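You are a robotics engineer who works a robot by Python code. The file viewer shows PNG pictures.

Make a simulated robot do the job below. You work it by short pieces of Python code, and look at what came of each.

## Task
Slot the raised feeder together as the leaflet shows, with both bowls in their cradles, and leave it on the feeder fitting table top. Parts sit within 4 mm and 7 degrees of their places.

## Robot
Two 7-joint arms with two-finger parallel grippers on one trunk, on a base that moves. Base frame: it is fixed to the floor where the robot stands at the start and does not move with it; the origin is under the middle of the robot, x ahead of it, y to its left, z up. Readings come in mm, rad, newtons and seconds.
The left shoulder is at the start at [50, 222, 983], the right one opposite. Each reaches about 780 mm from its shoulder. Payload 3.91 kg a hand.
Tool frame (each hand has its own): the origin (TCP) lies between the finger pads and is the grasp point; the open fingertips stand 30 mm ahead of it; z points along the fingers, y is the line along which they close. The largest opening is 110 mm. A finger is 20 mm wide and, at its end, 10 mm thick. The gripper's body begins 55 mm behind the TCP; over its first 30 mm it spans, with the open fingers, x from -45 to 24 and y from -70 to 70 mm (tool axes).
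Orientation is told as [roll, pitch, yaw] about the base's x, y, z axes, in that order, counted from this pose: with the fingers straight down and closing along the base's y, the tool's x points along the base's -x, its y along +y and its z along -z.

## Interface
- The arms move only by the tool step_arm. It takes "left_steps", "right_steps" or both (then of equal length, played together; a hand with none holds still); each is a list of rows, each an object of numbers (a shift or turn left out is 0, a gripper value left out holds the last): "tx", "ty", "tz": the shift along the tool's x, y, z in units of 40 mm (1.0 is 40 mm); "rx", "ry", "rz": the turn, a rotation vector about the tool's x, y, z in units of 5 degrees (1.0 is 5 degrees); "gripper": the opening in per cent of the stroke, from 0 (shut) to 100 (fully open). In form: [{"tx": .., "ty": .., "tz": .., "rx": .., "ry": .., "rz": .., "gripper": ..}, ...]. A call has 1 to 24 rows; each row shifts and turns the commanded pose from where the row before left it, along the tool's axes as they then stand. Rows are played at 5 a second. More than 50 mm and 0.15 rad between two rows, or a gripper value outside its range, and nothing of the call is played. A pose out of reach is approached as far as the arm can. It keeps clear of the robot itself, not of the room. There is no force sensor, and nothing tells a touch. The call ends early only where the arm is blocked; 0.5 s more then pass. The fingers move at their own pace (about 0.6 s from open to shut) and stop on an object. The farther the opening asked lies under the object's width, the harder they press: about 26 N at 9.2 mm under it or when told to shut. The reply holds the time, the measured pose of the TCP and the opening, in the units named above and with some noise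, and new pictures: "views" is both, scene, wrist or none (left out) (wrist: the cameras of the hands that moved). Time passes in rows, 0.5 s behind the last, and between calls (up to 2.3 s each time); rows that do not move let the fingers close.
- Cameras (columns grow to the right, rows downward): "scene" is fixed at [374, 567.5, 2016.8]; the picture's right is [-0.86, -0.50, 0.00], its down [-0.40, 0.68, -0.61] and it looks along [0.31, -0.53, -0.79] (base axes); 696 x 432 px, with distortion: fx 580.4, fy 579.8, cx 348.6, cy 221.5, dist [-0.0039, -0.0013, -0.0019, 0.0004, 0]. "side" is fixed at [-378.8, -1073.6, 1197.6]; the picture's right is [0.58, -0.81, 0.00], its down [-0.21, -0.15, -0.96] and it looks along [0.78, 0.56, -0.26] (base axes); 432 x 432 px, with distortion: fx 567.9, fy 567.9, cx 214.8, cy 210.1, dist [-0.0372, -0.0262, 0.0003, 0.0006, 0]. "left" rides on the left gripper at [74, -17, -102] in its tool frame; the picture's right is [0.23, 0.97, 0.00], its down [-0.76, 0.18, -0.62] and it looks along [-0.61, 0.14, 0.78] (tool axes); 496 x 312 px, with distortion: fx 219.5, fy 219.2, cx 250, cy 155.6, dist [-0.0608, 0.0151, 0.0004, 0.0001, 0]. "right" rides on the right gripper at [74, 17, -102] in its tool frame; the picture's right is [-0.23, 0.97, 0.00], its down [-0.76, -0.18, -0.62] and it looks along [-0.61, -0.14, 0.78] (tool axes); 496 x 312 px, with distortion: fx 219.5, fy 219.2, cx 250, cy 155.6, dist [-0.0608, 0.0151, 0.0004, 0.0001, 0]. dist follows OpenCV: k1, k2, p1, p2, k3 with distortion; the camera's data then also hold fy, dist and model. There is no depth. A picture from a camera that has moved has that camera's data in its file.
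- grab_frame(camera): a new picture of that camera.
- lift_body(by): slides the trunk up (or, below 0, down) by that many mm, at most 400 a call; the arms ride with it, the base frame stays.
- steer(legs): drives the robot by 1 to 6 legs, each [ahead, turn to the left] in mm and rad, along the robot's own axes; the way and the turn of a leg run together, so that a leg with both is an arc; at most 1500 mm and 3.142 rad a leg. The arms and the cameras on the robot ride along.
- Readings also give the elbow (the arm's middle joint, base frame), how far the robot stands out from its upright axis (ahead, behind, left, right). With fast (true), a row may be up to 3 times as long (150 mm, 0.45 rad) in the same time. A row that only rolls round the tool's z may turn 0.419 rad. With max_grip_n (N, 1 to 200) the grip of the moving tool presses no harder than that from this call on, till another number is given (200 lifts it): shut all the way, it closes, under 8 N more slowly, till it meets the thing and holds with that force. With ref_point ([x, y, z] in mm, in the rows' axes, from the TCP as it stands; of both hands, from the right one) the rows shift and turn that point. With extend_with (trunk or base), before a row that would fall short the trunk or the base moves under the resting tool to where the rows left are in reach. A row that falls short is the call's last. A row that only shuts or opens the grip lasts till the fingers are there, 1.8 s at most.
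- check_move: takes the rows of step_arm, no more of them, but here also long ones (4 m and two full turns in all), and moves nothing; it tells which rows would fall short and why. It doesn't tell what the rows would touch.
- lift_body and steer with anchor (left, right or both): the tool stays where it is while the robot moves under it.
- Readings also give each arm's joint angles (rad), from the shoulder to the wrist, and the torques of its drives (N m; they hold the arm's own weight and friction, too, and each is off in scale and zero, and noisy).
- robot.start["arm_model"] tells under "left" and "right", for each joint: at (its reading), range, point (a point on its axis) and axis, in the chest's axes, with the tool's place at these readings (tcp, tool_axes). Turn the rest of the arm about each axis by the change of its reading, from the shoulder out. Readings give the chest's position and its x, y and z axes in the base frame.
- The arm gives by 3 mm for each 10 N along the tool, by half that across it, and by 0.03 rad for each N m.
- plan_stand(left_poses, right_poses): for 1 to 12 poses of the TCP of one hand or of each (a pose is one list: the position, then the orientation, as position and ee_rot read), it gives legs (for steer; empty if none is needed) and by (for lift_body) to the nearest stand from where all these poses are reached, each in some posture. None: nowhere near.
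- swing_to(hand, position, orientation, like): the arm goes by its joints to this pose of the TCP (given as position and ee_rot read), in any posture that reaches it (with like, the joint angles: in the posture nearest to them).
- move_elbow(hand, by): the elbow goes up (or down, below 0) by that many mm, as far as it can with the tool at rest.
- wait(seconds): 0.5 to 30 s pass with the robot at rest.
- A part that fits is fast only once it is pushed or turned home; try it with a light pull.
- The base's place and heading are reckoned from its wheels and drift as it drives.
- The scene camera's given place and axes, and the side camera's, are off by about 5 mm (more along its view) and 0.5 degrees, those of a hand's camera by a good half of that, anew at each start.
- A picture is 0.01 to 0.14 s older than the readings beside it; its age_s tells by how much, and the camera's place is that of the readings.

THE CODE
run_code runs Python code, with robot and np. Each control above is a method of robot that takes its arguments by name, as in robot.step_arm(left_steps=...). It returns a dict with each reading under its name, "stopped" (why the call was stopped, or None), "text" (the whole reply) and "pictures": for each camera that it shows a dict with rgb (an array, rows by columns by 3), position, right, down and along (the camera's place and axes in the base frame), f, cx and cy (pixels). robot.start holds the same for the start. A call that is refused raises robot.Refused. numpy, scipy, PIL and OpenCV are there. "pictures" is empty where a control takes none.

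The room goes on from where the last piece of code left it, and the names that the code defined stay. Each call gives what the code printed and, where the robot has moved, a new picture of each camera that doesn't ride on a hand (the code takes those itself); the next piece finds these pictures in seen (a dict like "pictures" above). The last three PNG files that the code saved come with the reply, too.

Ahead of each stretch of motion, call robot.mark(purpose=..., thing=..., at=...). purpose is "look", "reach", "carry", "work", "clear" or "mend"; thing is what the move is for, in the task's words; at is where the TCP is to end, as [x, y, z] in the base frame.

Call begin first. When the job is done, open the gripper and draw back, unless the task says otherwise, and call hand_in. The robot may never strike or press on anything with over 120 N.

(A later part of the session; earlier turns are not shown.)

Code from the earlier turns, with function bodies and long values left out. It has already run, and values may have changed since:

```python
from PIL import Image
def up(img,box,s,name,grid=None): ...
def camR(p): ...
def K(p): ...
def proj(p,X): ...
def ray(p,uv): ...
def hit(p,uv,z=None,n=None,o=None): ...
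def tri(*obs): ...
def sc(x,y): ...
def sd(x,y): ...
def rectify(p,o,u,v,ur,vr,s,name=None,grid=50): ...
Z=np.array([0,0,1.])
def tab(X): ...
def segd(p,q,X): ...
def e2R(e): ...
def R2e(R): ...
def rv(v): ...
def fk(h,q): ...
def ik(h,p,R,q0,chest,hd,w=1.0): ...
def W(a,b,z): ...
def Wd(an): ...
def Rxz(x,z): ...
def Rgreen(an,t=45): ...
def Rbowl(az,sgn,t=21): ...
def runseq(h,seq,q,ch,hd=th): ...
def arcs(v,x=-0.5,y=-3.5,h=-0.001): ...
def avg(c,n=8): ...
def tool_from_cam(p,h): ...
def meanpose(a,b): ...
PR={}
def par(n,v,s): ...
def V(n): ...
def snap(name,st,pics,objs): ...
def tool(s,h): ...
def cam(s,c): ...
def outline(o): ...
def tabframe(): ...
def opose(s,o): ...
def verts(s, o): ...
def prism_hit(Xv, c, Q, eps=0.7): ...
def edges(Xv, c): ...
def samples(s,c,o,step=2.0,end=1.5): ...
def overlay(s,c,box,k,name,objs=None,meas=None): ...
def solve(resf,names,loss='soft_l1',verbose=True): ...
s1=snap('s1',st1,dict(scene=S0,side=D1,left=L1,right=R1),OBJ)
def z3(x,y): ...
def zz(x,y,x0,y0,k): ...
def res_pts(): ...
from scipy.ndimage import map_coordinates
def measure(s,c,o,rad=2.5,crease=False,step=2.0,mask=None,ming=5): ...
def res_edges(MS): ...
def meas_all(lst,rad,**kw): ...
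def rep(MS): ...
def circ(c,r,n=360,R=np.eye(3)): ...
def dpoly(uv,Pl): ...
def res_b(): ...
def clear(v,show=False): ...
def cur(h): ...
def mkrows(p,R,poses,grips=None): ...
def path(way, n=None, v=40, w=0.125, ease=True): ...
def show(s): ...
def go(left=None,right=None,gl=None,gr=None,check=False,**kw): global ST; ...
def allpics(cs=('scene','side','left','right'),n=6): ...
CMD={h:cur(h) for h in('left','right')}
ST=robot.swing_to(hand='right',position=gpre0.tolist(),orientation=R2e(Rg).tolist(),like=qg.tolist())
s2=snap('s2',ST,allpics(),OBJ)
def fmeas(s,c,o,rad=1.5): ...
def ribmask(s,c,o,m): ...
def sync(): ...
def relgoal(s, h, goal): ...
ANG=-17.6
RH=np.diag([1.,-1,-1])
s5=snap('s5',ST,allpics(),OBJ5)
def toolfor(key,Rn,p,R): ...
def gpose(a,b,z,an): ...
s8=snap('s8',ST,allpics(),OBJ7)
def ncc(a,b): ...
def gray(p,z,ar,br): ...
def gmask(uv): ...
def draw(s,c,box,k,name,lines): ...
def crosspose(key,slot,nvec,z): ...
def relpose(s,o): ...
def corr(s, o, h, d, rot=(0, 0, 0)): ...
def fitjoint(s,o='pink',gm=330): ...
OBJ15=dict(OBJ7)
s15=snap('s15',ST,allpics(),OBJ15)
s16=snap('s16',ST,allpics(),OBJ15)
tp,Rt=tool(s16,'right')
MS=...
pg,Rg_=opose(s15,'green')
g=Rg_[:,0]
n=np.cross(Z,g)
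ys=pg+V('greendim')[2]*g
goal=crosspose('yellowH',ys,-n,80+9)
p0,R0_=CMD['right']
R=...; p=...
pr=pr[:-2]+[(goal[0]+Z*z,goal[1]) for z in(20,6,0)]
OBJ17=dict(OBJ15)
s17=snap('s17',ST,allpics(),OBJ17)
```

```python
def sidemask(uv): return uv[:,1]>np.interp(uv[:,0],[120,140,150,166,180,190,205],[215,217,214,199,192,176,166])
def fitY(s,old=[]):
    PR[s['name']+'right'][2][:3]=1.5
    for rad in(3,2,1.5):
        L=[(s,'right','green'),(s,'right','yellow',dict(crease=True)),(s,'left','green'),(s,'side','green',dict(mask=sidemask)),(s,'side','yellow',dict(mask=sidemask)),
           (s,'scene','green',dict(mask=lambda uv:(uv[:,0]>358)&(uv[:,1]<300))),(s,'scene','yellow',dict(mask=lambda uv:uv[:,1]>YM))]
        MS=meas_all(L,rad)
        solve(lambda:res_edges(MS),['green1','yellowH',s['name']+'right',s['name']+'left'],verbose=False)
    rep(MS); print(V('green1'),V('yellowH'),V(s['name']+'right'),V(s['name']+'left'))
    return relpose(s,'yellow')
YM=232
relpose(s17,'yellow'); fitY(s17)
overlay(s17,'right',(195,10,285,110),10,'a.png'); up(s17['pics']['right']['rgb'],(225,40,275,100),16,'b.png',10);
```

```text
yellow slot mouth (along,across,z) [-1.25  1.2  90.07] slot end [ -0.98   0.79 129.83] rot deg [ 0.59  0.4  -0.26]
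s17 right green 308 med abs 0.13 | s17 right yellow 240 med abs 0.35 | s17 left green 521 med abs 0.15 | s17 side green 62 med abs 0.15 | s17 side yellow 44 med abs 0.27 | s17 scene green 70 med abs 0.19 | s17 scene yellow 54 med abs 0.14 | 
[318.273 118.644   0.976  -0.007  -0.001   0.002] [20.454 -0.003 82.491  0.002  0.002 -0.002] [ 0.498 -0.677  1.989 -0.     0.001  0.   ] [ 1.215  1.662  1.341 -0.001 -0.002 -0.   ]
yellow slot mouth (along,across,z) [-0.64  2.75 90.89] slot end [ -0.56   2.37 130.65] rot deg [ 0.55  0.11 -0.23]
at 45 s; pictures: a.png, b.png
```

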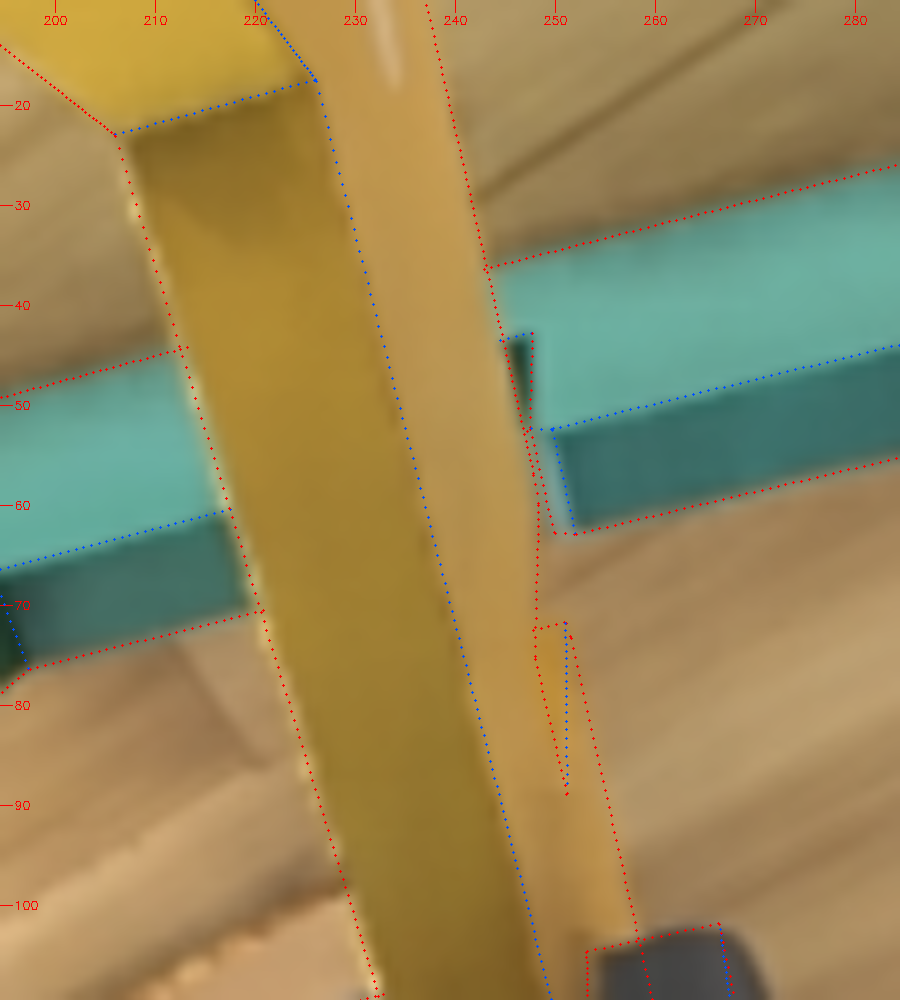

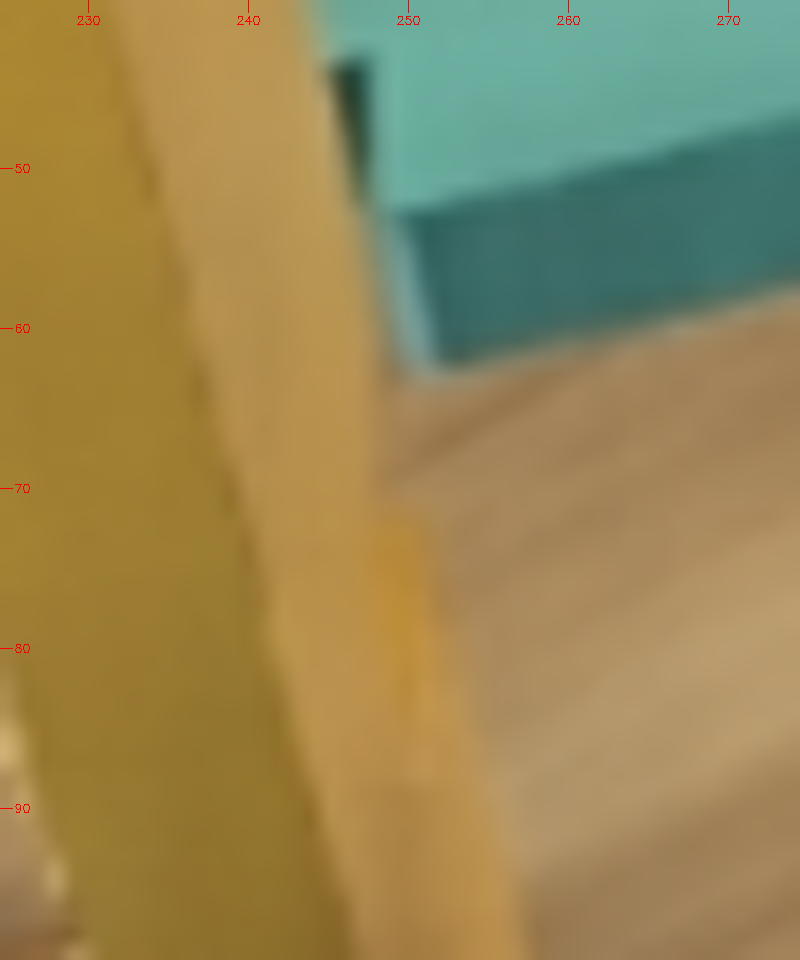

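```python
robot.mark(purpose='work',thing='yellow cross panel into the green slot',at=(cur('right')[0]-Z*91).round(1).tolist())
go(right=path([CMD['right'],corr(s17,'yellow','right',(.6,-2.6,-8),(-.4,-.1,.2))],n=2))
par('yellowH',V('yellowH'),np.array([.4,.3,.6,.004,.005,.004]))
s18=snap('s18',ST,allpics(),OBJ17); YM=235; fitY(s18)
overlay(s18,'right',(195,10,285,110),10,'a.png');
```

```text
left tab [229.6 123.8  83.3] rot [ -0.23  -0.86 153.5 ] w 8.6 q [2.173, 0.908, -2.189, 2.065, -1.299, 1.316, 0.723] tq [9.86, -3.0, 3.58, -0.95, -0.12, 0.02, 0.06]
right tab [422.4 108.3 164.4] rot [  0.17  -0.06 -26.87] w 8.5 q [2.082, 0.169, -1.765, 1.679, -1.079, 1.428, -1.428] tq [12.01, 2.47, 5.58, -2.97, 0.15, -0.07, -0.08]
t 45.7 stopped None chest [337.9, -163.7, 983.2]
right miss [0.004 2.303 1.185] [ 0.517  0.12  -0.49 ]
s18 right green 327 med abs 0.16 | s18 right yellow 240 med abs 0.27 | s18 left green 521 med abs 0.15 | s18 side green 63 med abs 0.14 | s18 side yellow 51 med abs 0.25 | s18 scene green 71 med abs 0.18 | s18 scene yellow 54 med abs 0.25 | 
[318.398 118.804   0.725  -0.009  -0.001   0.002] [20.13  -0.051 82.637  0.002  0.006 -0.002] [ 1.513  0.39   1.085 -0.     0.001  0.001] [ 1.518  1.33   1.165 -0.    -0.002 -0.   ]
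yellow slot mouth (along,across,z) [-0.69  1.33 82.36] slot end [ -0.65   0.77 122.11] rot deg [ 0.8   0.06 -0.22]
at 46 s; pictures: scene, side, a.png
```

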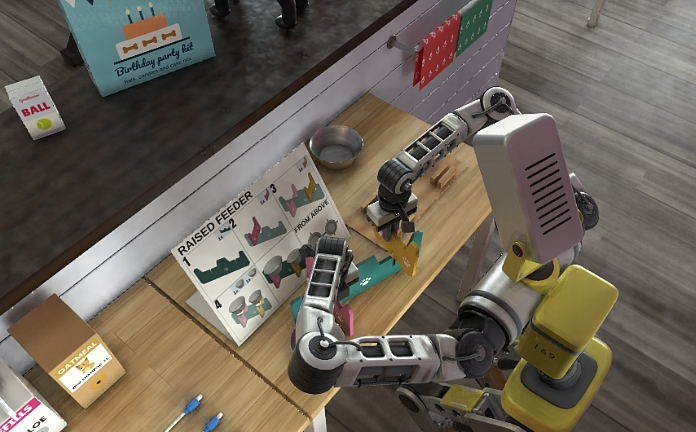

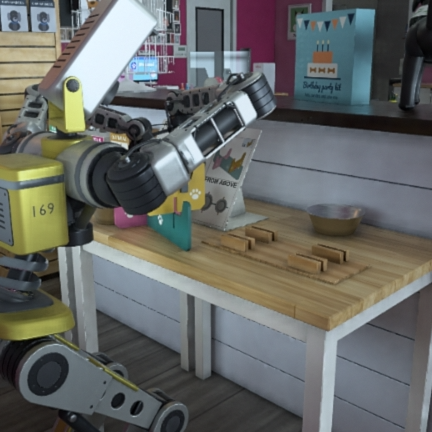

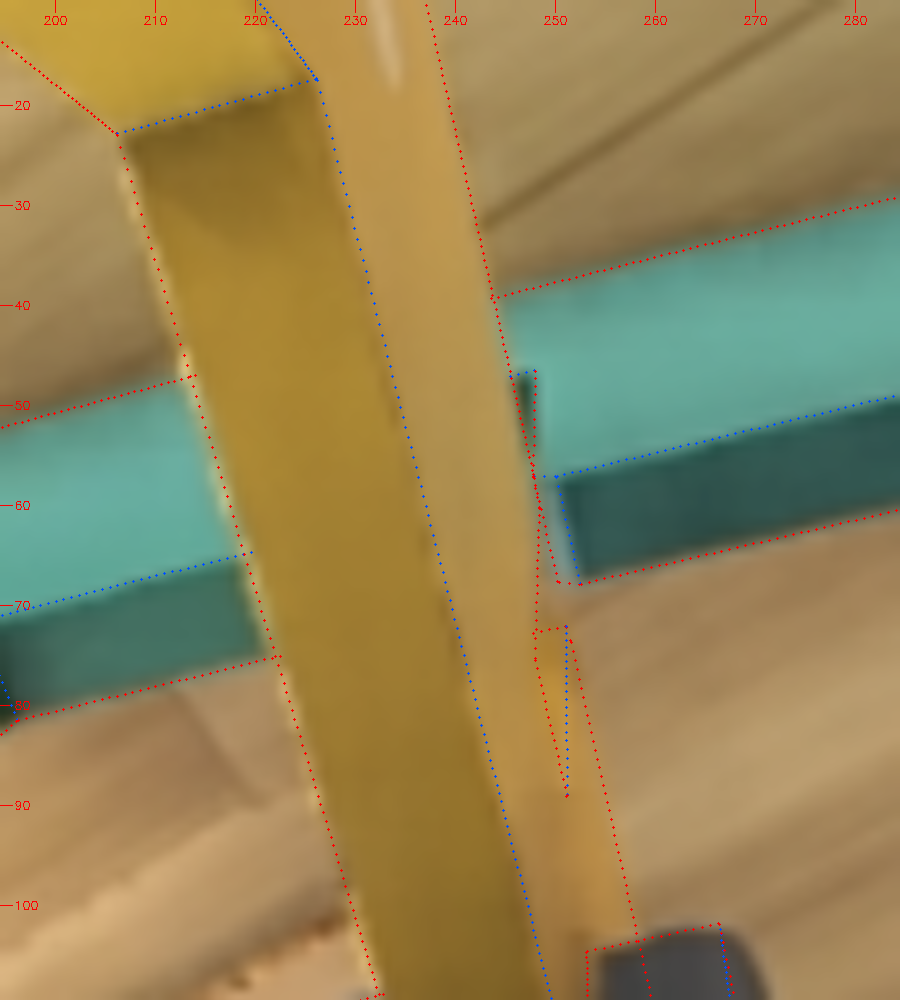

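```python
g1=corr(s18,'yellow','right',(.6,-1.2,-2),(-.4,0,.1)); g2=corr(s18,'yellow','right',(.6,-1.0,-38),(-.4,0,.1))
go(right=[g1]+[(g1[0]+(g2[0]-g1[0])*f,g2[1]) for f in(.12,.35,.6,.85,1)])
s19=snap('s19',ST,allpics(),OBJ17); YM=245; fitY(s19)
overlay(s19,'right',(195,10,285,120),9,'a.png'); overlay(s19,'side',(130,170,230,260),9,'b.png');
```

```text
left tab [229.8 123.9  83.4] rot [ -0.23  -0.86 153.5 ] w 8.6 q [2.173, 0.908, -2.189, 2.063, -1.299, 1.316, 0.723] tq [9.47, -2.58, 3.27, -1.11, -0.26, 0.06, 0.18]
right tab [422.7 106.8 124.1] rot [  0.06   0.57 -26.41] w 8.5 q [2.016, 0.168, -1.81, 1.719, -1.141, 1.361, -1.408] tq [11.49, 2.03, 5.55, -2.21, 0.03, 0.16, 0.04]
t 47.4 stopped None chest [338.0, -163.8, 983.2]
right miss [ 0.001  1.731 -0.982] [ 0.262  0.077 -0.132]
s19 right green 411 med abs 0.13 | s19 right yellow 232 med abs 0.27 | s19 left green 520 med abs 0.14 | s19 side green 57 med abs 0.14 | s19 side yellow 65 med abs 0.25 | s19 scene green 68 med abs 0.18 | s19 scene yellow 48 med abs 0.14 | 
[318.247 118.955   0.93   -0.003   0.      0.   ] [20.457 -0.007 82.265  0.002  0.003 -0.003] [ 0.611  0.227  1.201 -0.     0.002  0.001] [ 1.552  1.563  1.57  -0.001 -0.002 -0.001]
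yellow slot mouth (along,across,z) [ 0.55 -0.5  44.24] slot end [ 0.43 -0.26 84.  ] rot deg [-0.36 -0.17  0.35]
at 47 s; pictures: scene, side, a.png, b.png
```

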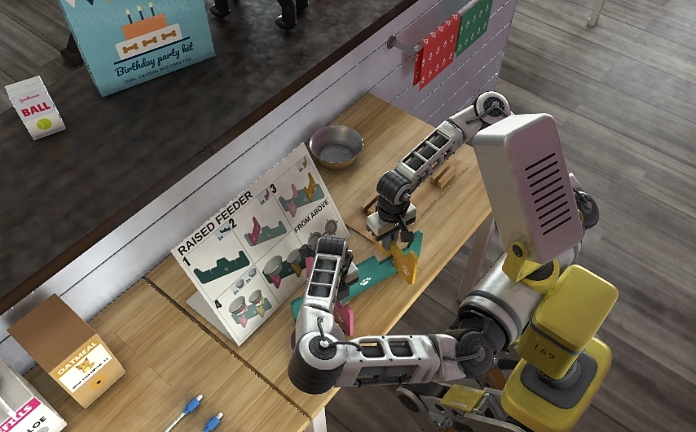

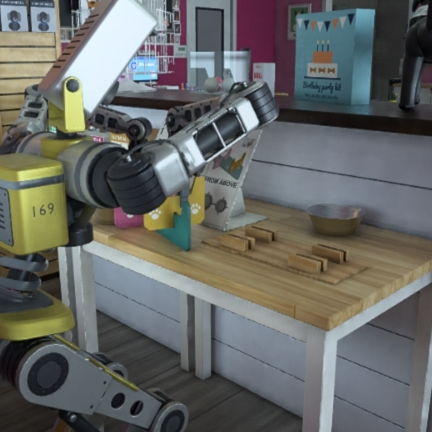

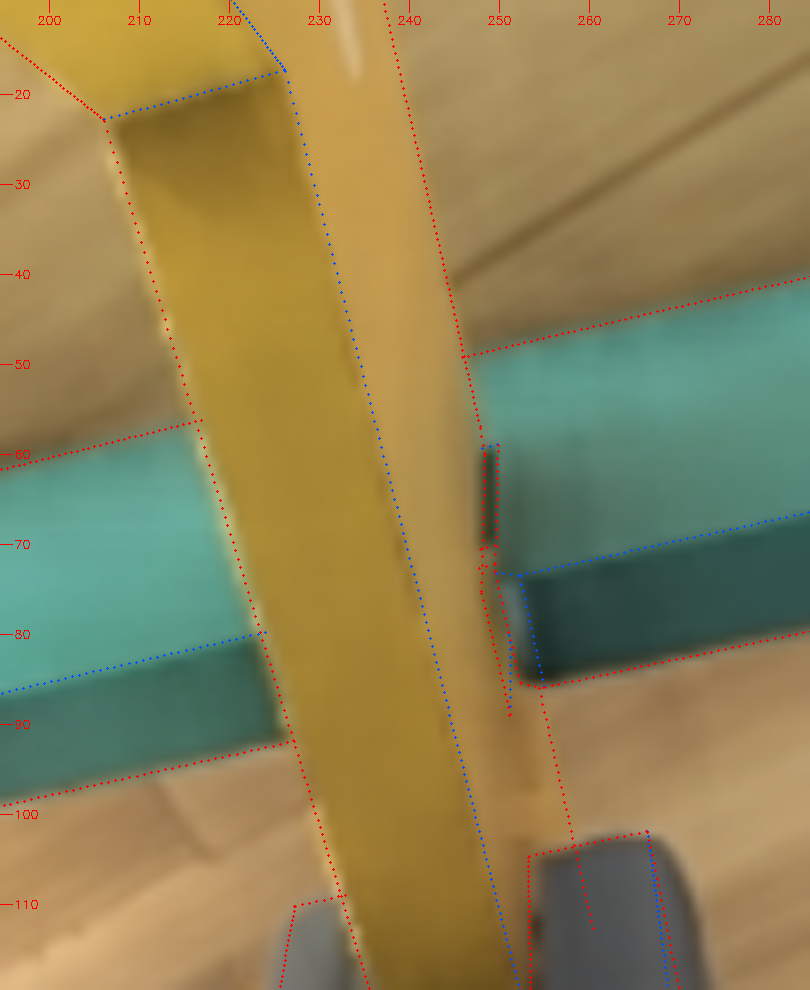

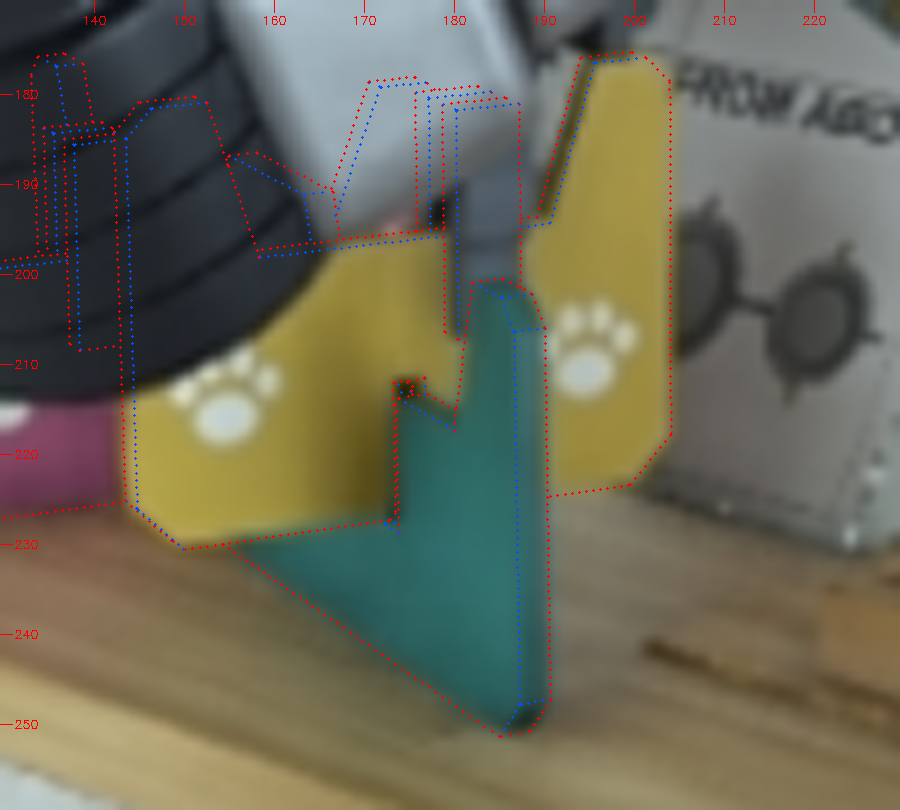

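```python
g1=corr(s19,'yellow','right',(-.4,.3,0),(.1,.1,-.2))
go(right=[(g1[0]-Z*z,g1[1]) for z in(3,7,13,21,30,37,42,45,47.2)])
s20=snap('s20',ST,allpics(),OBJ17); YM=255; fitY(s20)
overlay(s20,'right',(150,10,350,160),6,'a.png'); overlay(s20,'side',(110,170,230,270),9,'b.png');
```

```text
left tab [229.7 123.8  83.4] rot [ -0.34  -0.86 153.5 ] w 8.6 q [2.171, 0.908, -2.189, 2.063, -1.299, 1.314, 0.723] tq [9.42, -3.53, 3.32, -1.02, -0.12, 0.09, 0.15]
right tab [423.7 107.6  81.2] rot [  0.11   0.34 -26.87] w 8.5 q [1.958, 0.147, -1.885, 1.747, -1.216, 1.269, -1.368] tq [10.51, 2.91, 3.91, -1.71, -0.19, -0.08, -0.06]
t 49.4 stopped None chest [337.7, -163.8, 983.4]
right miss [1.117 2.294 3.281] [ 0.373 -0.002 -0.391]
s20 right green 494 med abs 0.13 | s20 right yellow 214 med abs 0.26 | s20 left green 489 med abs 0.14 | s20 side green 50 med abs 0.13 | s20 side yellow 80 med abs 0.24 | s20 scene green 67 med abs 0.14 | s20 scene yellow 43 med abs 0.13 | 
[317.645 118.303   1.109  -0.002   0.001  -0.003] [20.441 -0.237 82.33   0.003  0.005 -0.003] [0.033 0.798 0.24  0.    0.003 0.   ] [ 1.231  1.966  1.808 -0.001 -0.003  0.   ]
yellow slot mouth (along,across,z) [ 0.81  0.55 -0.77] slot end [ 0.64  0.56 38.98] rot deg [-0.03 -0.25  0.03]
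at 49 s; pictures: scene, side, a.png, b.png
```

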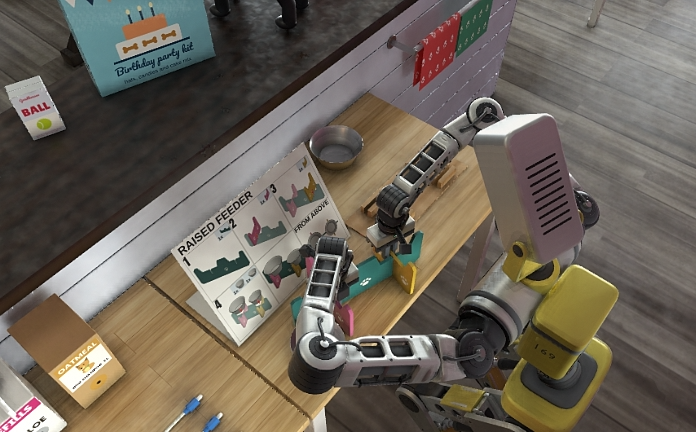

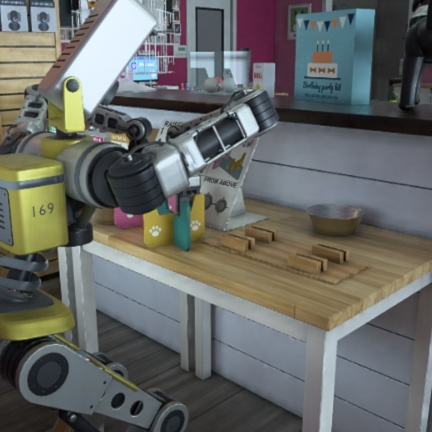

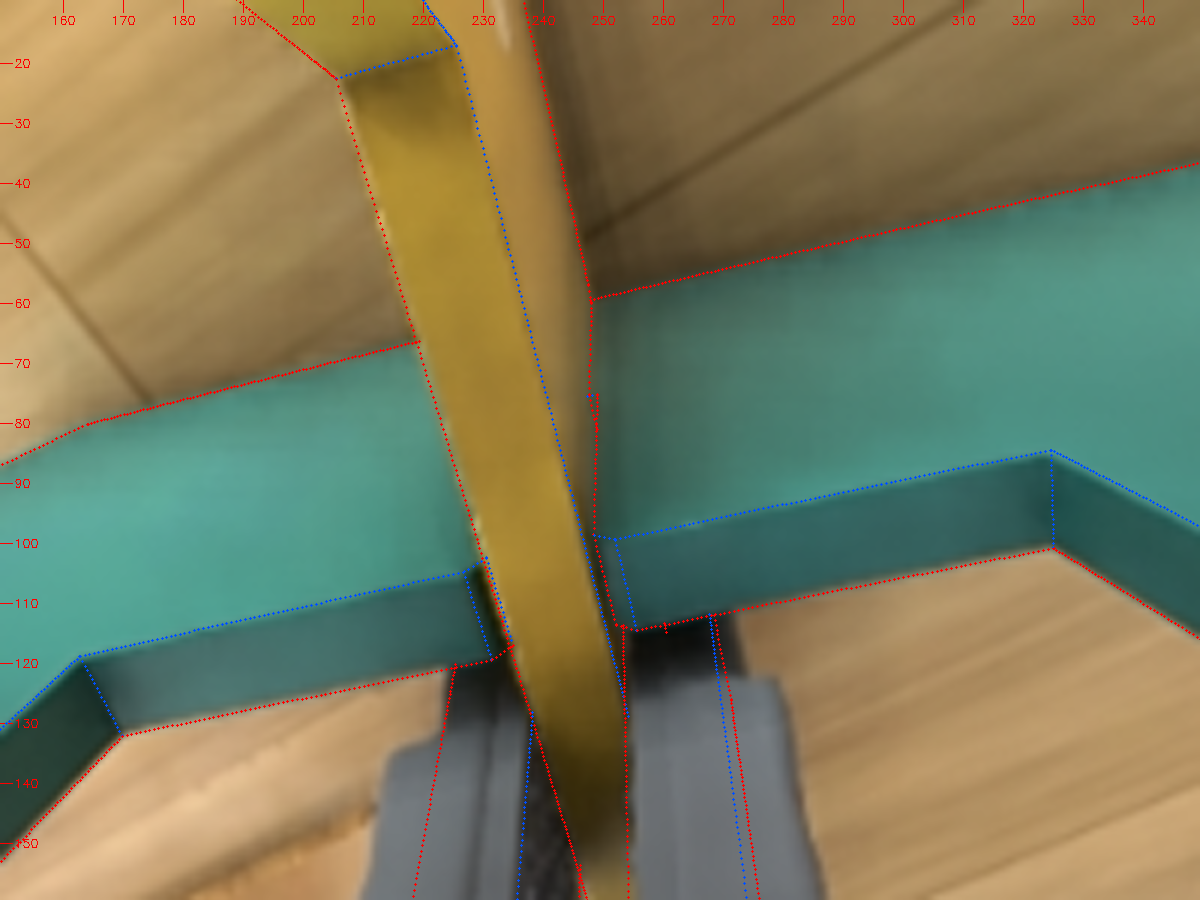

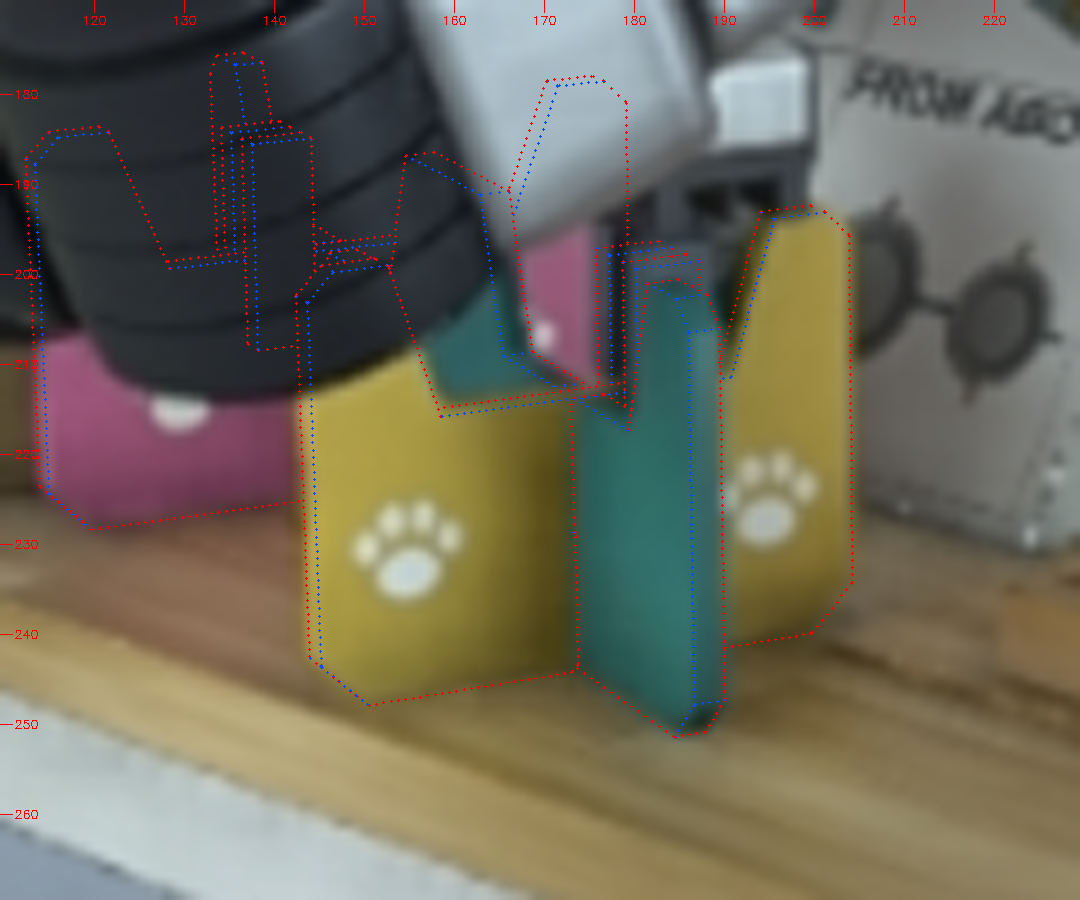

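```python
homeR=CMD['right']
go(right=[(homeR[0]+Z*z,homeR[1]) for z in(3,6.5)])
s21=snap('s21',ST,allpics(),OBJ17); par('green1',V('green1'),np.array([3,3,2,.01,.015,.01])); fitY(s21)
a=s20['pics']['right']['rgb'];b=s21['pics']['right']['rgb']
Image.fromarray(np.hstack([up(a,(190,10,310,140),5,None),up(b,(190,10,310,140),5,None)])).save('a.png')
```

```text
left tab [229.8 123.8  83.4] rot [ -0.23  -0.86 153.38] w 8.6 q [2.173, 0.908, -2.189, 2.063, -1.297, 1.316, 0.721] tq [9.29, -3.44, 3.21, -1.71, -0.32, 0.02, 0.11]
right tab [424.1 107.4  83.6] rot [  0.     0.63 -26.81] w 8.5 q [1.962, 0.152, -1.878, 1.744, -1.206, 1.279, -1.375] tq [12.49, 2.6, 5.81, -1.77, 0.13, 0.03, -0.01]
t 50.1 stopped None chest [337.9, -163.9, 983.2]
right miss [ 1.544  2.161 -0.819] [ 0.065 -0.026 -0.332]
s21 right green 486 med abs 0.13 | s21 right yellow 214 med abs 0.26 | s21 left green 496 med abs 0.15 | s21 side green 51 med abs 0.14 | s21 side yellow 77 med abs 0.25 | s21 scene green 67 med abs 0.23 | s21 scene yellow 42 med abs 0.24 | 
[318.134 118.511   0.956  -0.003   0.002  -0.001] [20.522 -0.232 82.149  0.003  0.003 -0.003] [ 0.456  0.665  1.467 -0.     0.003 -0.001] [ 1.355  1.648  1.709 -0.    -0.003  0.001]
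yellow slot mouth (along,across,z) [0.97 0.36 3.54] slot end [ 0.73  0.6  43.29] rot deg [-0.35 -0.34 -0.15]
at 50 s; pictures: scene, side, a.png
```

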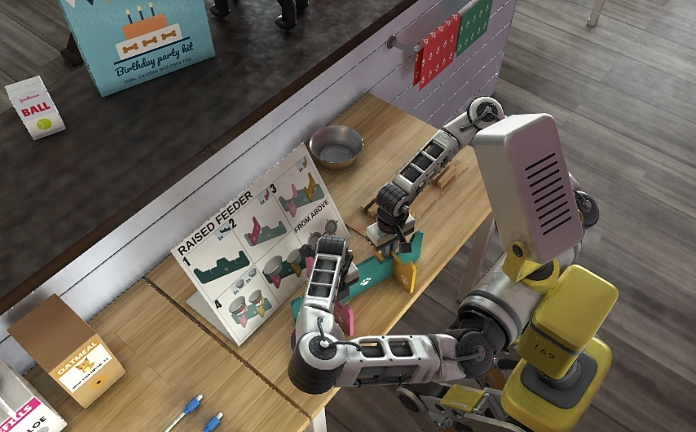

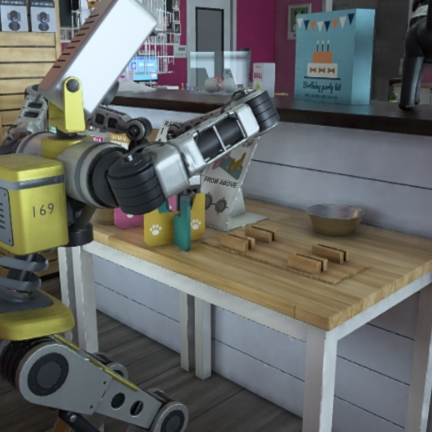

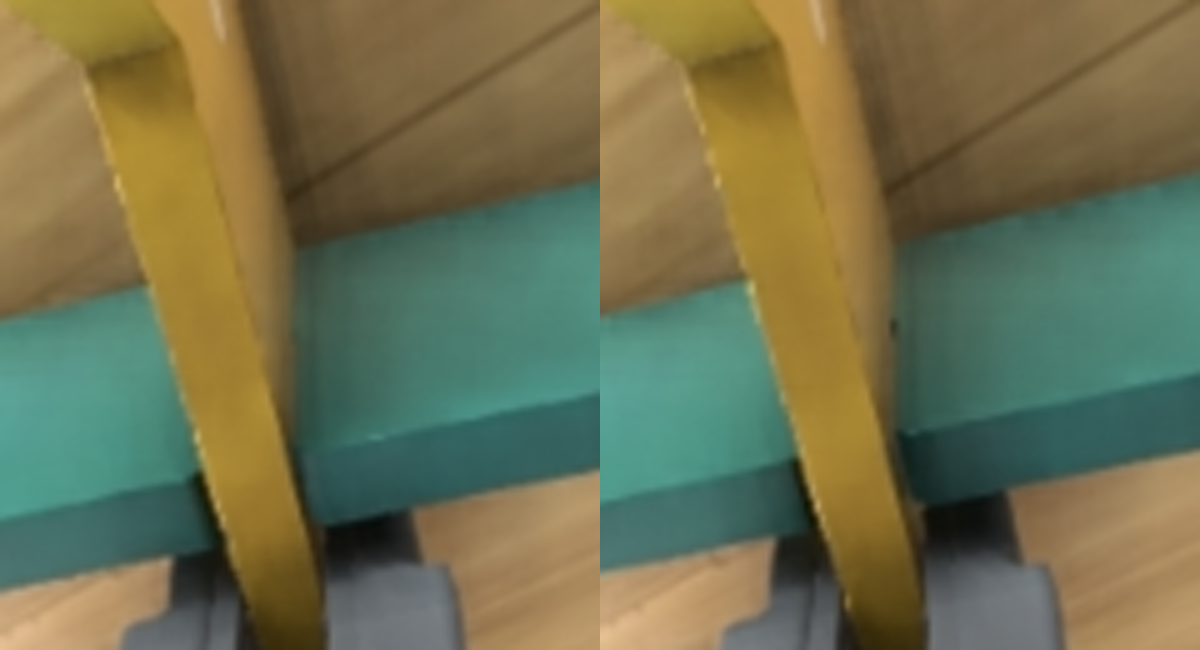

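```python
go(right=[(homeR[0]+Z*z,homeR[1]) for z in(2,-2,-4.5,-4.5)])
s22=snap('s22',ST,allpics(),OBJ17); par('green1',V('green1'),np.array([3,3,2,.01,.015,.01])); fitY(s22)
a=s20['pics']['right']['rgb'];b=s22['pics']['right']['rgb']
Image.fromarray(np.hstack([up(a,(190,10,310,140),5,None),up(b,(190,10,310,140),5,None)])).save('a.png')
```

```text
left tab [229.7 123.5  83.6] rot [ -0.34  -0.74 153.5 ] w 8.6 q [2.171, 0.906, -2.189, 2.063, -1.3, 1.314, 0.723] tq [8.85, -3.19, 3.35, -0.74, -0.14, -0.01, 0.09]
right tab [422.8 108.4  79.8] rot [  0.11   0.06 -26.99] w 8.5 q [1.953, 0.145, -1.883, 1.744, -1.223, 1.271, -1.367] tq [7.11, 1.07, 2.17, -1.13, -0.32, -0.56, -0.02]
t 51.0 stopped None chest [336.9, -164.9, 983.0]
right miss [0.167 3.153 6.381] [ 0.646 -0.089 -0.505]
s22 right green 498 med abs 0.13 | s22 right yellow 213 med abs 0.24 | s22 left green 485 med abs 0.14 | s22 side green 52 med abs 0.10 | s22 side yellow 80 med abs 0.28 | s22 scene green 67 med abs 0.15 | s22 scene yellow 41 med abs 0.15 | 
[318.027 118.718   0.966  -0.001   0.001   0.   ] [20.485 -0.378 82.437  0.003  0.004 -0.004] [ 0.352  0.13   0.788 -0.     0.003  0.   ] [ 1.148  1.622  1.279  0.    -0.003  0.   ]
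yellow slot mouth (along,across,z) [ 0.46  0.66 -1.15] slot end [ 0.26  0.6  38.61] rot deg [ 0.09 -0.29 -0.33]
at 51 s; pictures: scene, side, a.png
```

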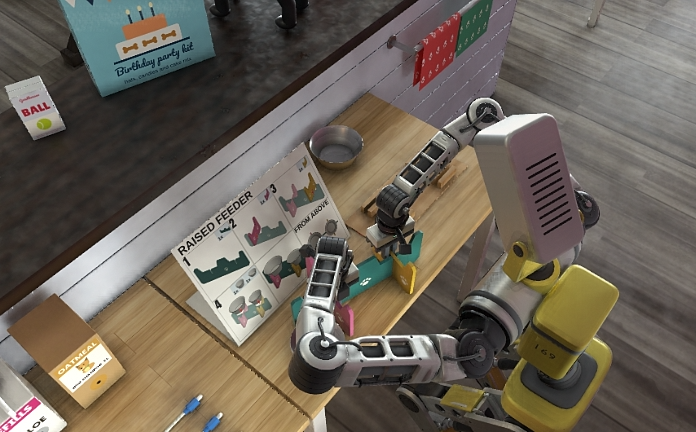

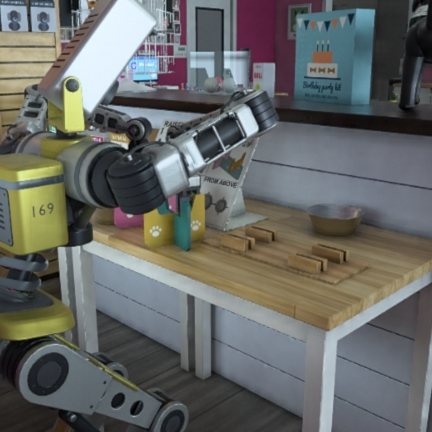

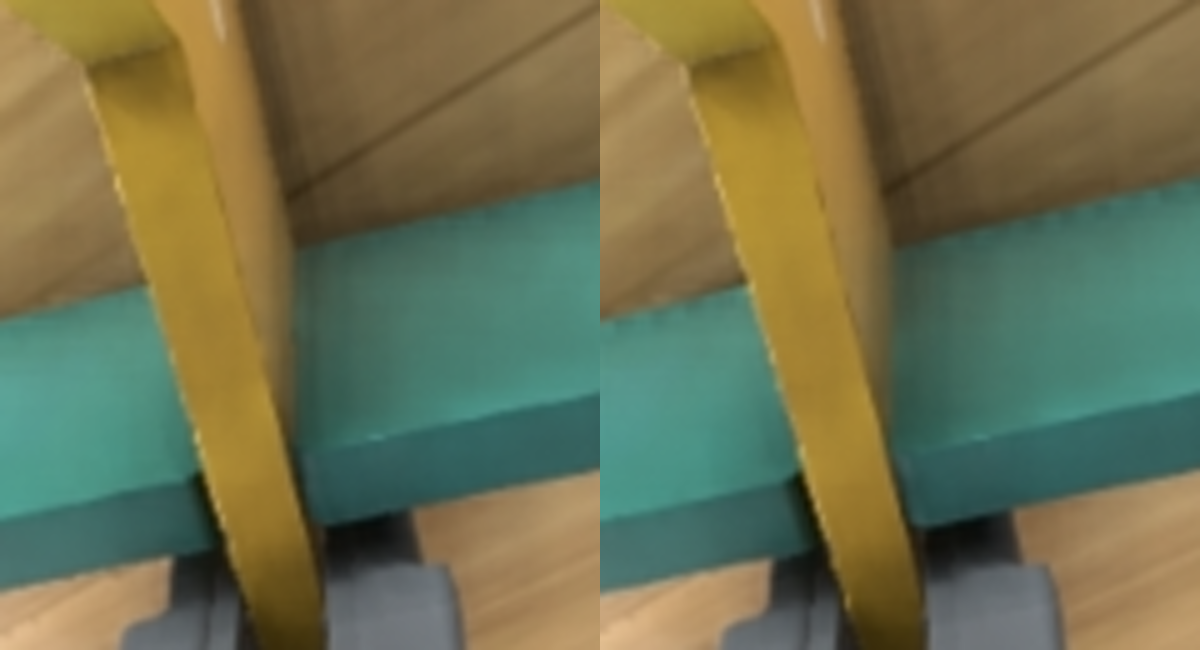

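```python
# refit bowls with the close hand pictures taken on the way
def rimfit(o,views,rad=2.5):
    a,b,R1_,h,R0b=V(o); obs=[]
    for s,c,okf in views:
        p=cam(s,c); uv=proj(p,circ(W(a,b,h),R1_,90)); t=np.gradient(uv,axis=0); t/=np.linalg.norm(t,axis=1)[:,None]; nn=np.c_[-t[:,1],t[:,0]]
        nn*=np.sign(((uv-uv.mean(0))*nn).sum(1))[:,None]
        k=okf(uv)&(uv[:,0]>4)&(uv[:,1]>4)&(uv[:,0]<p['rgb'].shape[1]-4); uv,nn=uv[k],nn[k]
        ks=np.arange(-rad-.5,rad+.51,.125); pp=uv[:,None]+nn[:,None]*ks[None,:,None]; img=p['rgb'].astype(float)
        pr_=np.stack([map_coordinates(img[...,k],[pp[...,1],pp[...,0]],order=1) for k in range(3)],-1)
        warm=(pr_[...,0]-pr_[...,2])/(pr_.sum(-1)+20); gr=warm[:,8:]-warm[:,:-8]; bi=gr.argmax(1); ok=gr.max(1)>.02
        obs.append((s,c,(uv+nn*ks[4:-4][bi][:,None])[ok]))
    def f():
        a,b,R1_,h,R0b=V(o); return np.concatenate([dpoly(u,proj(cam(s,c),circ(W(a,b,h),R1_,120)))/.6 for s,c,u in obs])
    solve(f,[o]); print([len(u) for _,_,u in obs],np.median(abs(f()))*.6)
al=lambda uv:np.ones(len(uv),bool)
for i in range(2):
    rimfit('sb',[(s5,'left',lambda uv:uv[:,1]<115),(s8,'right',lambda uv:uv[:,0]>125),(s1,'left',al),(s1,'scene',al)])
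    rimfit('lb',[(s2,'right',lambda uv:(uv[:,1]<150)&~((uv[:,0]<355)&(uv[:,1]>82))),(s5,'right',al),(s1,'scene',lambda uv:uv[:,0]>318),(s17,'side',al)])
ch=np.array(ST['chest position']); hd=ST['robot x, y, heading'][2]
pg,Rg_=opose(s22,'green'); g=Rg_[:,0]; n=np.cross(Z,g); ys=pg+V('greendim')[2]*g; ps=pg+V('greendim')[1]*g
def bgrasp(c,az,R1_,h,t,back=3):
    R=Rbowl(az,-1,t); return c+Wd(az)*(R1_-1.5)+Z*h-R[:,2]*back,R
sbc=W(*V('sb')[:2],1.3); lbc=W(*V('lb')[:2],1.3)
np.set_printoptions(precision=2)
for azp,azi in((162,117.4),(185,207.4)):
    runseq('left',[('pre',*bgrasp(sbc,azp,63,56,18,90)),('g',*bgrasp(sbc,azp,63,56,18)),('mid',*bgrasp(W(280,110,150),(azp+azi)/2,63,56,18)),('hov',*bgrasp(ys+Z*140,azi,63,56,18)),('in',*bgrasp(ys+Z*80,azi,63,56,18))],np.array(ST['left_joint angles']),ch,hd)
for azp,azi in((-75,-62.6),(-60,27.4)):
    runseq('right',[('pre',*bgrasp(lbc,azp,78.7,57,22,80)),('g',*bgrasp(lbc,azp,78.7,57,22)),('mid',*bgrasp(W(480,230,160),(azp+azi)/2,78.7,57,22)),('hov',*bgrasp(ps+Z*150,azi,78.7,57,22)),('in',*bgrasp(ps+Z*80,azi,78.7,57,22))],np.array(ST['right_joint angles']),ch,hd)
a,b,R1_,h,R0b=V('lb'); draw(s2,'right',(320,0,496,130),6,'a.png',[circ(W(a,b,h),R1_),circ(W(a,b,1.3),55)])
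a,b,R1_,h,R0b=V('sb'); draw(s8,'right',(100,0,250,90),7,'b.png',[circ(W(a,b,h),R1_),circ(W(a,b,1.3),43)])
```

```text
sb [131.622  91.065  62.092  56.011  42.   ] +- [ 0.15   0.119  0.086  0.228 10.   ]
[69, 30, 50, 91] 0.7240094533355445
lb [645.763 465.782  79.285  55.825  54.   ] +- [ 0.154  0.236  0.13   0.265 10.   ]
[62, 39, 60, 35] 0.356889448507162
sb [131.522  90.959  62.055  56.006  42.   ] +- [ 0.152  0.118  0.087  0.225 10.   ]
[71, 31, 49, 91] 0.7347800847038245
lb [646.054 465.762  79.461  55.808  54.   ] +- [ 0.148  0.232  0.125  0.259 10.   ]
[66, 40, 61, 34] 0.3312189618808296
left pre [ 2.37  1.38 -2.22  1.66 -1.11  1.7  -0.01] err 0.0 margin 0.30 j6 elbow [ -64. -144.  285.]
left g [ 2.15  1.43 -2.22  1.8  -1.19  1.47  0.02] err 0.0 margin 0.34 j3 elbow [ -67. -147.  265.]
left mid [ 2.23  0.88 -1.99  1.66 -0.85  1.63  0.05] err 0.0 margin 0.38 j6 elbow [ 10. -37. 361.]
left hov [ 2.1   0.44 -1.86  1.55 -0.78  1.56 -0.05] err 0.0 margin 0.45 j6 elbow [119.  36. 379.]
left in [ 2.02  0.45 -1.92  1.62 -0.86  1.43 -0.05] err 0.0 margin 0.58 j6 elbow [115.  46. 355.]
left pre [ 2.27  1.61 -1.98  1.86 -1.21  1.73  0.44] err 0.0 margin 0.27 j6 elbow [ -74. -192.  241.]
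left g [ 2.14  1.62 -2.13  1.96 -1.31  1.46  0.44] err 0.0 margin 0.44 j3 elbow [ -74. -196.  235.]
left mid [ 2.38  1.21 -1.95  2.1  -1.02  1.47  1.19] err 0.0 margin 0.41 j4 elbow [ -46. -112.  327.]
left hov [ 2.4   0.78 -1.91  2.25 -1.04  1.15  1.85] err 0.0 margin 0.26 j4 elbow [ 31. -47. 404.]
left in [ 2.3   0.77 -2.01  2.34 -1.24  1.01  1.94] err 0.0 margin 0.17 j4 elbow [ 34. -29. 388.]
right pre [ 1.91  0.55 -1.98  1.14 -1.31  1.12 -1.31] err 0.0 margin 0.58 j3 elbow [813.  32. 324.]
right g [ 1.75  0.45 -1.99  0.96 -1.32  1.01 -1.38] err 0.0 margin 0.58 j3 elbow [786.  55. 283.]
right mid [ 2.29  0.52 -1.87  1.92 -1.27  1.23 -0.61] err 0.0 margin 0.59 j4 elbow [803. -14. 416.]
right hov [ 2.24 -0.21 -1.65  1.51 -1.26  1.27 -0.34] err 0.0 margin 0.19 j2 elbow [590.  12. 419.]
right in [ 2.02 -0.23 -1.67  1.6  -1.51  1.27 -0.21] err 0.0 margin 0.17 j2 elbow [586.  43. 366.]
right pre [ 1.84  0.57 -1.89  0.98 -1.22  1.18 -1.75] err 0.0 margin 0.68 j3 elbow [817.  34. 307.]
right g [ 1.68  0.45 -1.89  0.8  -1.22  1.08 -1.83] err 0.0 margin 0.68 j3 elbow [786.  57. 267.]
right mid [ 2.02  0.66 -1.69  1.61 -1.08  1.35 -1.93] err 0.0 margin 0.65 j6 elbow [841.   4. 348.]
right hov [ 1.89 -0.16 -1.56  0.9  -0.98  1.52 -2.53] err 0.0 margin 0.24 j2 elbow [606.  61. 335.]
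right in [ 1.77 -0.12 -1.61  1.02 -1.06  1.39 -2.52] err 0.0 margin 0.28 j2 elbow [618.  72. 300.]
at 51 s; pictures: a.png, b.png
```

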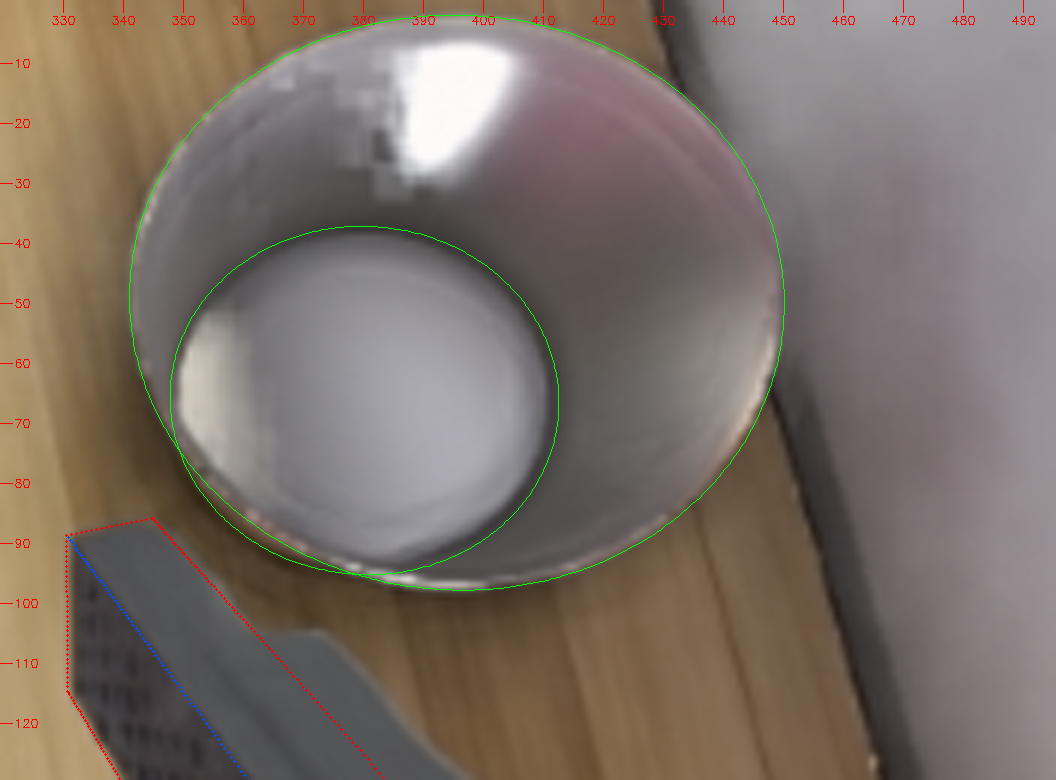

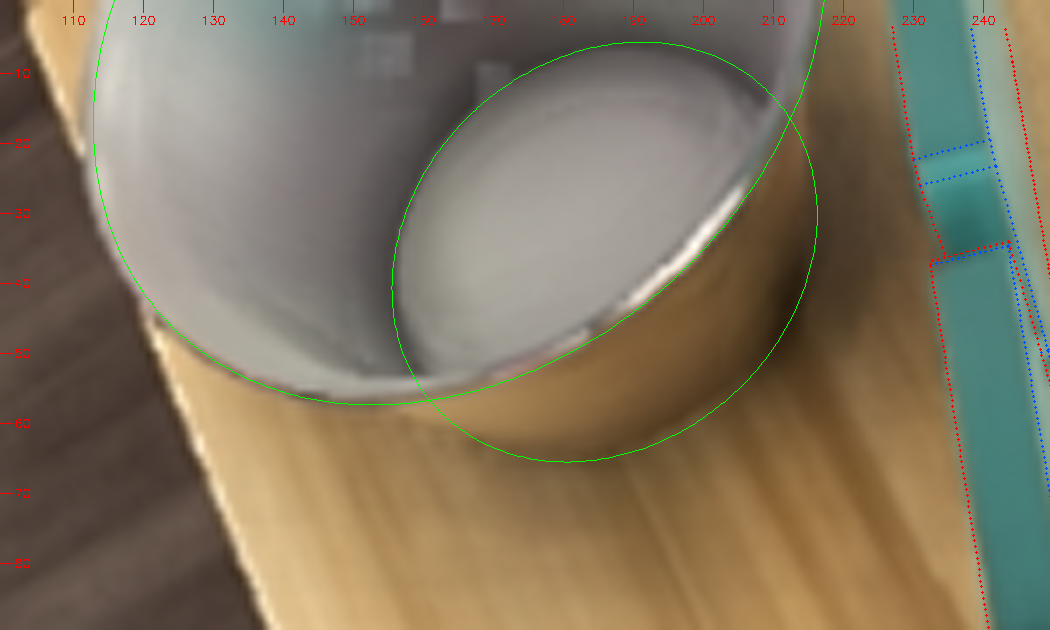

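```python
AZS,AZL=162,-66
gS=bgrasp(sbc,AZS,62.3,54.7,18); preS=(gS[0]-gS[1][:,2]*55,gS[1])
gL=bgrasp(lbc,AZL,79.2,54.6,22); preL=(gL[0]-gL[1][:,2]*55,gL[1])
pL,RL_=CMD['left']; pR,RR_=homeR[0]+Z*2,homeR[1]
pl=[(pL,RL_)]*2+path([(pL,RL_),(pL+Z*40,RL_),(pL+Z*78-g*8,RL_),(W(110,125,168),Rbowl(AZS,-1,10)),preS],v=36)
pr=[(pR,RR_)]*2+path([(pR,RR_),(pR+Z*45,RR_),(pR+Z*88+g*6,RR_),(W(570,200,190),Rbowl(-40,-1,10)),(W(685,345,160),gL[1]),preL],v=42)
print(len(pl),len(pr),tab(preS[0]),tab(preL[0]))
for p,R in pr: print(tab(p).round(),tab(p+R@[74,17,-102]).round())
go(left=pl,right=pr,check=True)
robot.mark(purpose='clear',thing='pink and yellow cross panels',at=(pR+Z*45).round(1).tolist())
go(left=pl[:2],right=pr[:2],gl=[0,36],gr=[0,36])
robot.mark(purpose='reach',thing='small and large bowl',at=gS[0].round(1).tolist())
go(left=pl[2:],right=pr[2:])
par('green1',V('green1'),np.array([3,3,1,.005,.005,.01]))
par('pink1',np.r_[tab(ps),0,0,0],np.array([3,3,2,.02,.02,.02])); par('yellow1',np.r_[tab(ys),0,0,0],np.array([3,3,2,.02,.02,.02]))
OBJF={'green':('table','green1',np.radians(ANG)),'pink':('table','pink1',np.radians(ANG+90)),'yellow':('table','yellow1',np.radians(ANG+90))}
s23=snap('s23',ST,allpics(),OBJF)
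a,b,R1_,h,R0b=V('sb'); draw(s23,'left',(100,0,496,230),3,'a.png',[circ(W(a,b,h),R1_),circ(W(a,b,1.3),43)])
a,b,R1_,h,R0b=V('lb'); draw(s23,'right',(0,0,496,230),3,'b.png',[circ(W(a,b,h),R1_),circ(W(a,b,1.3),55)])
overlay(s23,'scene',(280,215,440,375),6,'c.png');
```

```text
12 17 [ 56.65 115.29 111.16] [686.49 374.93 109.68]
[423. 105.  80.] [385.  41. 183.]
[423. 105.  80.] [385.  41. 183.]
[423. 105.  99.] [385.  41. 202.]
[423. 105. 137.] [385.  40. 240.]
[429. 104. 169.] [392.  39. 272.]
[448. 114. 178.] [410.  50. 281.]
[481. 134. 184.] [440.  72. 287.]
[519. 160. 188.] [476. 100. 291.]
[555. 187. 190.] [509. 129. 293.]
[584. 213. 190.] [536. 156. 293.]
[613. 242. 187.] [562. 187. 290.]
[642. 273. 182.] [588. 220. 284.]
[666. 305. 175.] [609. 253. 276.]
[682. 333. 166.] [623. 282. 267.]
[686. 355. 150.] [628. 304. 251.]
[687. 369. 123.] [629. 318. 224.]
[686. 375. 110.] [628. 324. 211.]
every row is in reach
left tab [229.4 123.9  83.4] rot [ -0.34  -0.74 153.5 ] w 39.8 q [2.173, 0.908, -2.189, 2.065, -1.3, 1.316, 0.723] tq [8.76, -3.58, 3.08, -1.29, -0.17, -0.03, 0.1]
right tab [423.6 107.   79.5] rot [  0.29   0.52 -26.93] w 39.7 q [1.953, 0.152, -1.88, 1.751, -1.222, 1.269, -1.367] tq [11.38, 1.37, 5.39, -1.93, 0.13, -0.09, -0.02]
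t 51.8 stopped None chest [337.8, -164.2, 980.6]
left miss [-2.54  0.34  0.98] [0.15 0.32 0.13]
right miss [ 1.02  1.67 -0.42] [ 0.26  0.21 -0.45]
left tab [ 53.5 113.6 111.6] rot [ 17.48  -0.06 152.92] w 39.8 q [2.232, 1.424, -2.14, 1.733, -1.162, 1.642, 0.014] tq [6.42, -7.25, 4.35, -0.2, 0.18, -0.03, 0.08]
right tab [686.9 375.8 109.6] rot [ 22.46  -0.17 -75.4 ] w 39.7 q [1.806, 0.557, -1.892, 1.023, -1.297, 1.122, -1.581] tq [15.9, 0.26, 4.73, -1.02, -0.04, -0.47, 0.03]
t 55.4 stopped None chest [337.7, -164.2, 980.6]
left miss [-3.11 -1.67  0.48] [0.11 0.52 0.15]
right miss [ 0.41  0.91 -0.04] [ 0.49  0.03 -0.18]
at 55 s; pictures: scene, side, a.png, b.png, c.png
```

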